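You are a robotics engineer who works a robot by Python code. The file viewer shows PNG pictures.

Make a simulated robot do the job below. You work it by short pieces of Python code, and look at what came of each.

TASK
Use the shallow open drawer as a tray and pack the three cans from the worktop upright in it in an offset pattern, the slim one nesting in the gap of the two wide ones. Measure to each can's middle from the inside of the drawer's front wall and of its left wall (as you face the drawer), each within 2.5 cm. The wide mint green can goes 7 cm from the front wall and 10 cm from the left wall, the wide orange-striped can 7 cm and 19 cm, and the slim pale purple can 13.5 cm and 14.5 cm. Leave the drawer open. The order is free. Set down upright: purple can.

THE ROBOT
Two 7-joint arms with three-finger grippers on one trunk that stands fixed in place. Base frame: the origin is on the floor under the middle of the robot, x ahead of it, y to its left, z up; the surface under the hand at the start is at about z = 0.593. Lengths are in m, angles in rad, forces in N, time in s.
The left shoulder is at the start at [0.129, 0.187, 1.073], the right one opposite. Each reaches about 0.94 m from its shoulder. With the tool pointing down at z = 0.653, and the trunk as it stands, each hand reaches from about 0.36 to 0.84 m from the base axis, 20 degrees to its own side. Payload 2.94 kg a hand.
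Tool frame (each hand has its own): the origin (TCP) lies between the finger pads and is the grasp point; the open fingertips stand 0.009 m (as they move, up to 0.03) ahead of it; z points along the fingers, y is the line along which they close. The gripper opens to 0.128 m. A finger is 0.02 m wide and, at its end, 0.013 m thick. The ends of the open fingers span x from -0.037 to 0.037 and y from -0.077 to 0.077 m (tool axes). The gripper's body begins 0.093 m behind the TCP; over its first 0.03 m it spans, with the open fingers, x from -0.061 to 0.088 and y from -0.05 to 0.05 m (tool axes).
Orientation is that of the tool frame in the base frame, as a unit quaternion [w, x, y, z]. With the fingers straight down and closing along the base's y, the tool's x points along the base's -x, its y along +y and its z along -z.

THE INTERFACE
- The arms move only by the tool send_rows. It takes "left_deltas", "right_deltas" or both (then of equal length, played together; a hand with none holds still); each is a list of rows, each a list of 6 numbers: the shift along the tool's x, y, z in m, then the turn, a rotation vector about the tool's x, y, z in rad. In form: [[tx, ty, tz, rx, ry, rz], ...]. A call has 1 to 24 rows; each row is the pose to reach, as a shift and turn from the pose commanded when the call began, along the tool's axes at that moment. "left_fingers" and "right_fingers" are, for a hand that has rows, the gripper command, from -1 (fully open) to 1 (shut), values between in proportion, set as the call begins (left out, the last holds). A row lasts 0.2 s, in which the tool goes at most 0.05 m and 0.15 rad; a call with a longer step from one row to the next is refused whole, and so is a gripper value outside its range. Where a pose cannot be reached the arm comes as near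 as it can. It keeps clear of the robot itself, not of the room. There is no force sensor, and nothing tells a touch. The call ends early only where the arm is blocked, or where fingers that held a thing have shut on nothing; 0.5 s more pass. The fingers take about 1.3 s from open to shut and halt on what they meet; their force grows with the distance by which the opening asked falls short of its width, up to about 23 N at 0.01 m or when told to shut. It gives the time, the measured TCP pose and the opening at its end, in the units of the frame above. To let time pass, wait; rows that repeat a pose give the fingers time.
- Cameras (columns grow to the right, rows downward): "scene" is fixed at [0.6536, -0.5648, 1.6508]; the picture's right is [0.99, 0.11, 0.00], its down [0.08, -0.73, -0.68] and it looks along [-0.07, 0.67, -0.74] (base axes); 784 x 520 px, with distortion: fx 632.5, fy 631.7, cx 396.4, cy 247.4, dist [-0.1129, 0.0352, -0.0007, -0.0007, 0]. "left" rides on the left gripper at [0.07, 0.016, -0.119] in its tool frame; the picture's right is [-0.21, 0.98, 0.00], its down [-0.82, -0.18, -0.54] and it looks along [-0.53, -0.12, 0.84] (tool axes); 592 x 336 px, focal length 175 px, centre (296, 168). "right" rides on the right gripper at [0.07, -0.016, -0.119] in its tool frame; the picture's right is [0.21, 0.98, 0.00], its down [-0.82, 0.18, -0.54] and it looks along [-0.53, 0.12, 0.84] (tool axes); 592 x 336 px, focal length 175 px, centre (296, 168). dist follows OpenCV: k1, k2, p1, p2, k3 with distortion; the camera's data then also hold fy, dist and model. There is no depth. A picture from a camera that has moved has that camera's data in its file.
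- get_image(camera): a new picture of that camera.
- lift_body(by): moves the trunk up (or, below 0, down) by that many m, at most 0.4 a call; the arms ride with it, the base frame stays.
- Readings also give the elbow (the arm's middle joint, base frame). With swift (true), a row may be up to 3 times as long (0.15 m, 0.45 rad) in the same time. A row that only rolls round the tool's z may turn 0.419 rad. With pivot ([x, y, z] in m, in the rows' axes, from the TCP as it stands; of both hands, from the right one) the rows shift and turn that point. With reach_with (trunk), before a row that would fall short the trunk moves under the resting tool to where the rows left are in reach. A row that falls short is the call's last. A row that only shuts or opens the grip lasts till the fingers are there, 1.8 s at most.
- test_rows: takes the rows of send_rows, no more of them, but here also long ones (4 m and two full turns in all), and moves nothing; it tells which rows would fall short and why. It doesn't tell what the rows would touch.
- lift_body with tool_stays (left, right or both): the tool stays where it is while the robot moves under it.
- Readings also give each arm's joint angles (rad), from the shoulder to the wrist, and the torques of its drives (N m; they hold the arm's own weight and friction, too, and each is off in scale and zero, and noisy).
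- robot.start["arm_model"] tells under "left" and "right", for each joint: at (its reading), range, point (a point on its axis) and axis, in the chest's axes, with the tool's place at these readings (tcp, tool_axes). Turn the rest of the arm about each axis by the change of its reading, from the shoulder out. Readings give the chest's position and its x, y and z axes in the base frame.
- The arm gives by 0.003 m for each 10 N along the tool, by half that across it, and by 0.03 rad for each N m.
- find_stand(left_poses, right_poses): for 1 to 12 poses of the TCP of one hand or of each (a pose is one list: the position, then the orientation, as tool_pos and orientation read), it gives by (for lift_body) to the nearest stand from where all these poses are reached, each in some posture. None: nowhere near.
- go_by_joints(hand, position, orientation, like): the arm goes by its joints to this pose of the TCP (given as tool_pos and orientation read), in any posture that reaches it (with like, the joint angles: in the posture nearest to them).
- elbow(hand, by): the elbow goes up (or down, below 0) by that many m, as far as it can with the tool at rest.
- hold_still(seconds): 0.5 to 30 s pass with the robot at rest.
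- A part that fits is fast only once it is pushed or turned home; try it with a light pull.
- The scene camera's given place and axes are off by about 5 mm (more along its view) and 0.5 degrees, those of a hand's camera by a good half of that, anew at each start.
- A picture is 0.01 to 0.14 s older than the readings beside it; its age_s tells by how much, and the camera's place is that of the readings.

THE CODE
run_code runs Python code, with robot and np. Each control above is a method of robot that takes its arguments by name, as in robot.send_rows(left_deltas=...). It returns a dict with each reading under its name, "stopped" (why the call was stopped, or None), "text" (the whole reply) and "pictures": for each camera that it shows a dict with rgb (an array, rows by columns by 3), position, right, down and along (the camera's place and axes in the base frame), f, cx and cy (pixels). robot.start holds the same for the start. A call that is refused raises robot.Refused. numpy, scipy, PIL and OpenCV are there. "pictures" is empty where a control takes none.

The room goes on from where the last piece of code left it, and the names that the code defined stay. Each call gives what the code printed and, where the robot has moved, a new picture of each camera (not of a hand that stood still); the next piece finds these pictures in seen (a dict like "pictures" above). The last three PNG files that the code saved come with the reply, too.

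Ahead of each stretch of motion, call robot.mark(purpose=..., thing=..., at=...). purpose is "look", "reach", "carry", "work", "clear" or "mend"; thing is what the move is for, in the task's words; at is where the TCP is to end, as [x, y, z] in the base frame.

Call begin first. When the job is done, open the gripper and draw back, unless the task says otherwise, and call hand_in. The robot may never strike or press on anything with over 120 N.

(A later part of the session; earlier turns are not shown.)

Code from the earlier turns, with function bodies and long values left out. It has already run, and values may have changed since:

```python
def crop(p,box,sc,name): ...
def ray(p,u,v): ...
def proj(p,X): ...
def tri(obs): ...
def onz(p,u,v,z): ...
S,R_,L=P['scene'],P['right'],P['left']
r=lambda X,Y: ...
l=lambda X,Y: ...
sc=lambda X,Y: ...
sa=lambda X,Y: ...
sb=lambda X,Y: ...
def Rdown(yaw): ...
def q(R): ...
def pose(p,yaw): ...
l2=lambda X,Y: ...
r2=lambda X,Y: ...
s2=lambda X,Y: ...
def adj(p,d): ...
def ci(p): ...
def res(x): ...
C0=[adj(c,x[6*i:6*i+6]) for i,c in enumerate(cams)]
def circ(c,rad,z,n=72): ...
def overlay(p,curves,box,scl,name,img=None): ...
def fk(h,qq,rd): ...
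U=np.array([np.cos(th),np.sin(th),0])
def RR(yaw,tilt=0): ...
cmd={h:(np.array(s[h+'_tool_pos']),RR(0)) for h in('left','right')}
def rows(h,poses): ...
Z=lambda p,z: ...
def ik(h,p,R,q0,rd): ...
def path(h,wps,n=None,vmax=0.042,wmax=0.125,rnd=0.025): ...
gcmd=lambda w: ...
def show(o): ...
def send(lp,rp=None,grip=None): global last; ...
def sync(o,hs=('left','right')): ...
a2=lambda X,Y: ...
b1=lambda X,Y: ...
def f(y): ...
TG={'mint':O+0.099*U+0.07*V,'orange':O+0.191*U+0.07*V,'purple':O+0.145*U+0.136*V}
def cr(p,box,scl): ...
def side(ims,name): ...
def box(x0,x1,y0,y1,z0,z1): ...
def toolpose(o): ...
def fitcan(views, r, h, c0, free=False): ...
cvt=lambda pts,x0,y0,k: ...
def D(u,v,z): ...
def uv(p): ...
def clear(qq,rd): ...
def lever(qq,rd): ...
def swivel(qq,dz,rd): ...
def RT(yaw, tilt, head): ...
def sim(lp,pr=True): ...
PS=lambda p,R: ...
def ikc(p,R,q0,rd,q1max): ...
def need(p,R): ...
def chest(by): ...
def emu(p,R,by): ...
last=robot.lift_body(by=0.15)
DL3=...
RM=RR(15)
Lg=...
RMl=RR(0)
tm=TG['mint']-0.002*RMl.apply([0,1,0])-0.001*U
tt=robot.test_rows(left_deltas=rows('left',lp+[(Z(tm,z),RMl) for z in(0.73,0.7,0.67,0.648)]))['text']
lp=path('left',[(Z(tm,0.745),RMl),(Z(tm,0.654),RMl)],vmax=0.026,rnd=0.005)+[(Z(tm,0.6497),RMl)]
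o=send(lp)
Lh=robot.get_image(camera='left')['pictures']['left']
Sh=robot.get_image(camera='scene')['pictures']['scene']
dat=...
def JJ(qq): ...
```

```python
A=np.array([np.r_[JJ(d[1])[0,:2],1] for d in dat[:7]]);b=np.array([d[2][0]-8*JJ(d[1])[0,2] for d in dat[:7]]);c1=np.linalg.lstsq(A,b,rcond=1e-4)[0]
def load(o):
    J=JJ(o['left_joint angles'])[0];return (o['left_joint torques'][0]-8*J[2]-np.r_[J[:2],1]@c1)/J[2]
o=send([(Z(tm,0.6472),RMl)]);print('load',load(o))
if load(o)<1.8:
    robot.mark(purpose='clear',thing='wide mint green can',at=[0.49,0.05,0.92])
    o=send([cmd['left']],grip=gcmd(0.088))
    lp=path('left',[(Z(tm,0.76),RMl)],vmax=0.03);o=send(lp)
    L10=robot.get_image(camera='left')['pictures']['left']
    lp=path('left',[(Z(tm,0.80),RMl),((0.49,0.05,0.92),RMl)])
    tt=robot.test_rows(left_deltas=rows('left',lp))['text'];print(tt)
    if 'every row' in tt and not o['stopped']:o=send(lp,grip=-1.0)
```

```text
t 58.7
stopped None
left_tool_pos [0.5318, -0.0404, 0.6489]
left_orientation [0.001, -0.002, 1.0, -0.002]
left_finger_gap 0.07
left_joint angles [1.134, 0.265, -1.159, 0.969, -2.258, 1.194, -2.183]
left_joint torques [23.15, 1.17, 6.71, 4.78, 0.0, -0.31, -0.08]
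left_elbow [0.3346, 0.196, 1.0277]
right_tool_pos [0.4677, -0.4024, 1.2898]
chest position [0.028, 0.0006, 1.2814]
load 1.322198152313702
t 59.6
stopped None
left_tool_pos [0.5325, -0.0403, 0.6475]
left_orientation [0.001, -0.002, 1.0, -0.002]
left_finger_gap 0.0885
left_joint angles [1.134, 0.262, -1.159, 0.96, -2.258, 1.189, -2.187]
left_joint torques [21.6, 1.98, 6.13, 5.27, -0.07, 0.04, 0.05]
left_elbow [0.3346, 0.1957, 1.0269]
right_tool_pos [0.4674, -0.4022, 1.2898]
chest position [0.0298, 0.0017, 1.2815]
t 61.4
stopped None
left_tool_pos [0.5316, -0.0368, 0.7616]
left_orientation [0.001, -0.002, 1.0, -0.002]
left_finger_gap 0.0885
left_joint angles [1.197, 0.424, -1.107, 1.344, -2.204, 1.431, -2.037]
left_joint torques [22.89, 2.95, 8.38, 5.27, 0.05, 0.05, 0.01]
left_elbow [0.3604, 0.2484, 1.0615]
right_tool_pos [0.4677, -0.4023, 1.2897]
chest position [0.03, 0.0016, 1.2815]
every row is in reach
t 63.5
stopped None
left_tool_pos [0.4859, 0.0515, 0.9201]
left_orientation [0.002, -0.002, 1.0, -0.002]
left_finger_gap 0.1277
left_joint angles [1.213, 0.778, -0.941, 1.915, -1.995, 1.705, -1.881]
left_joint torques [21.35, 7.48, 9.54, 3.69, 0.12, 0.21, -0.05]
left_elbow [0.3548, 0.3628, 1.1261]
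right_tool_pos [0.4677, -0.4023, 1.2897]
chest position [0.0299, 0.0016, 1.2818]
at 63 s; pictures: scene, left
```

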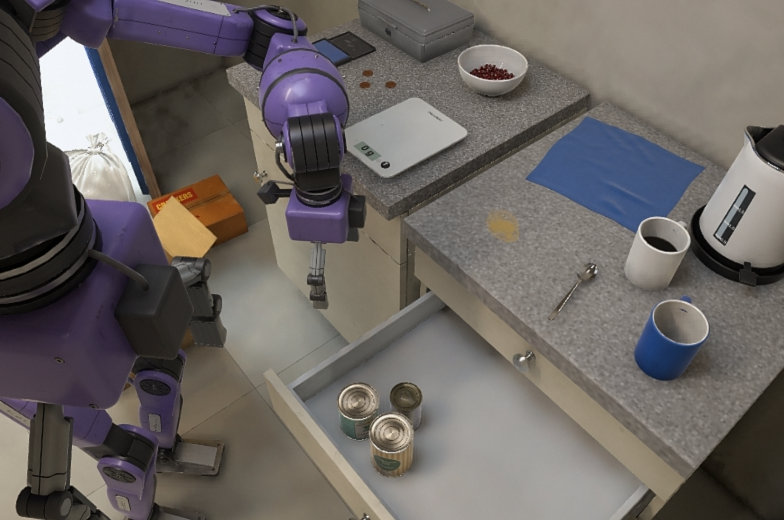

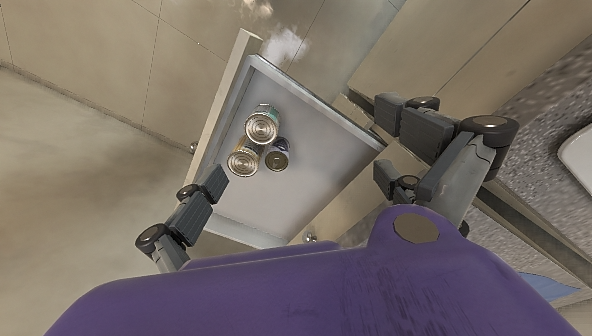

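```python
Sf=robot.get_image(camera='scene')['pictures']['scene']
goal=[circ(D(0.10,0.07,0),0.037,0.673),circ(D(0.19,0.07,0),0.037,0.692),circ(D(0.145,0.135,0),0.0287,0.679)]
overlay(C0[0],goal+DL3[1::2],(280,350,460,490),7,'a.png',img=Sf['rgb'])
overlay(L10,goal+DL3,(180,0,420,230),5,'b.png')
for n,px,z in(('mint',(358.5,401),0.673),('orange',(391.5,433),0.692),('purple',(406,396.5),0.679)):print(n,uv(onz(C0[0],*px,z)))
side([cr(S,(220,0,784,520),1),cr(Sf,(220,0,784,520),1)],'c.png')
```

```text
mint [0.0968 0.0724 0.673 ]
orange [0.1868 0.0724 0.692 ]
purple [0.1447 0.139  0.679 ]
at 63 s; pictures: a.png, b.png, c.png
```

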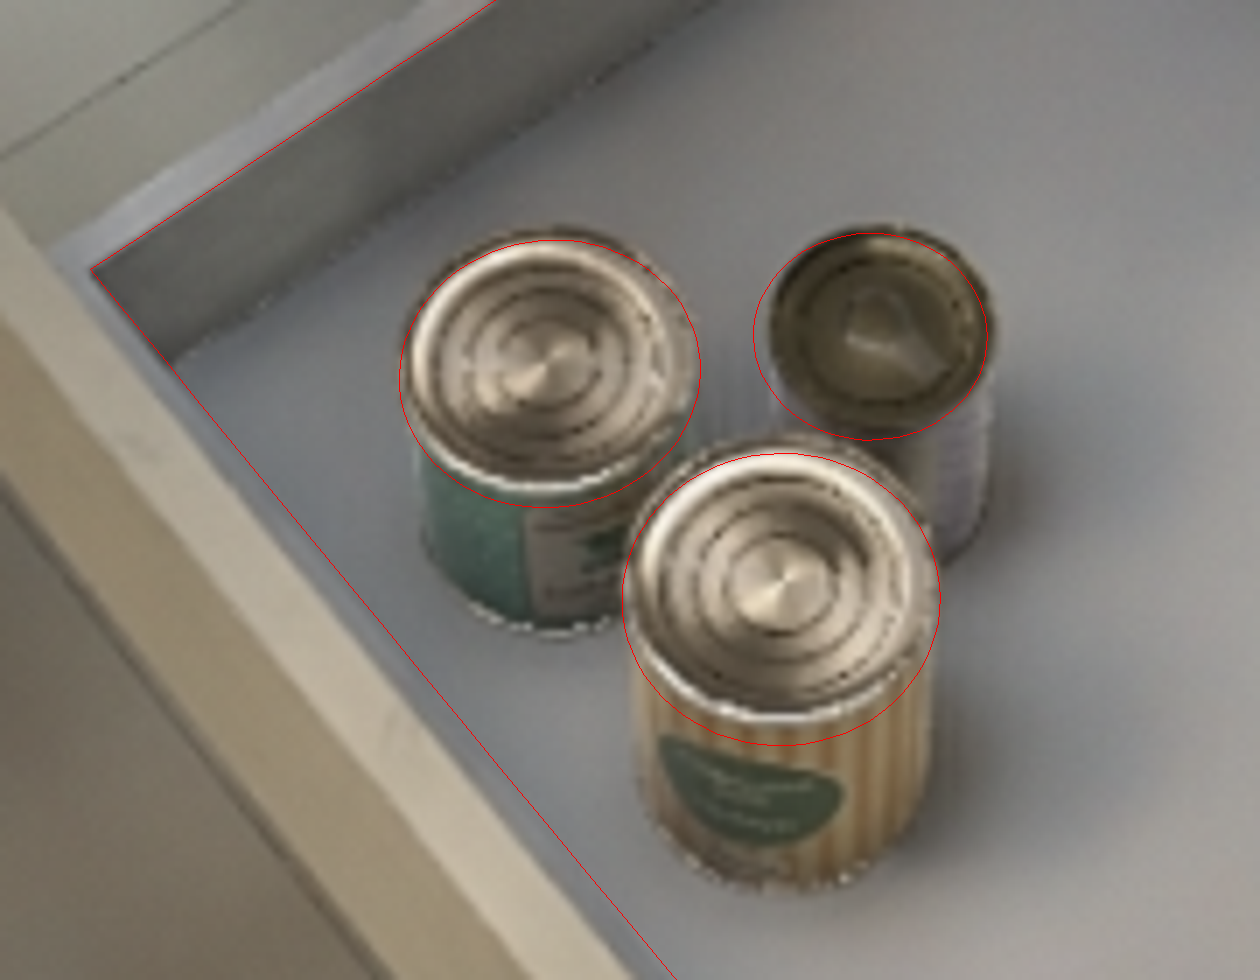

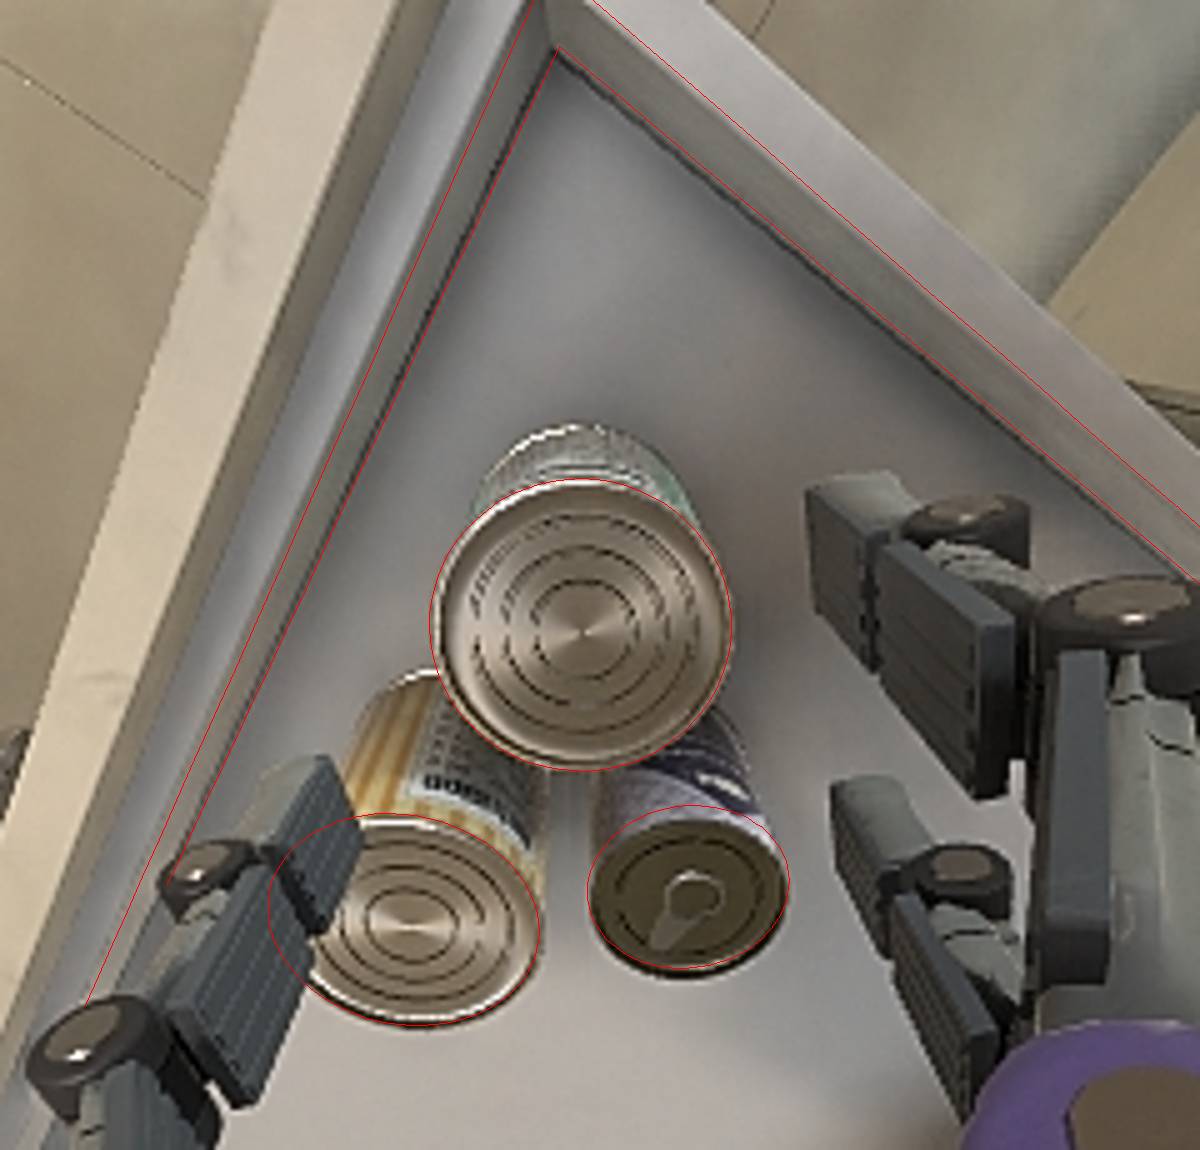

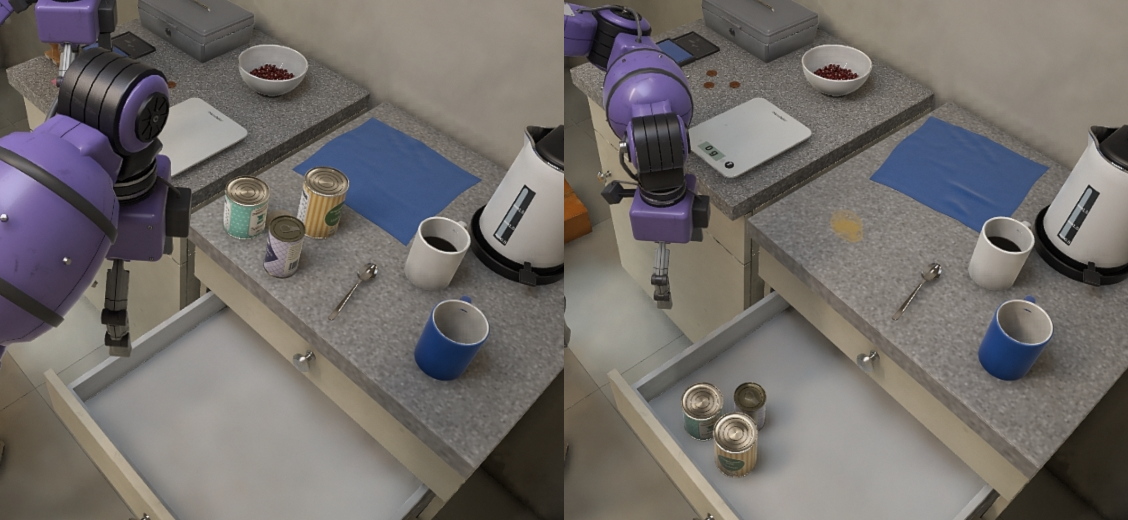

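Request:
hand_in()

```text
Handed in.
```

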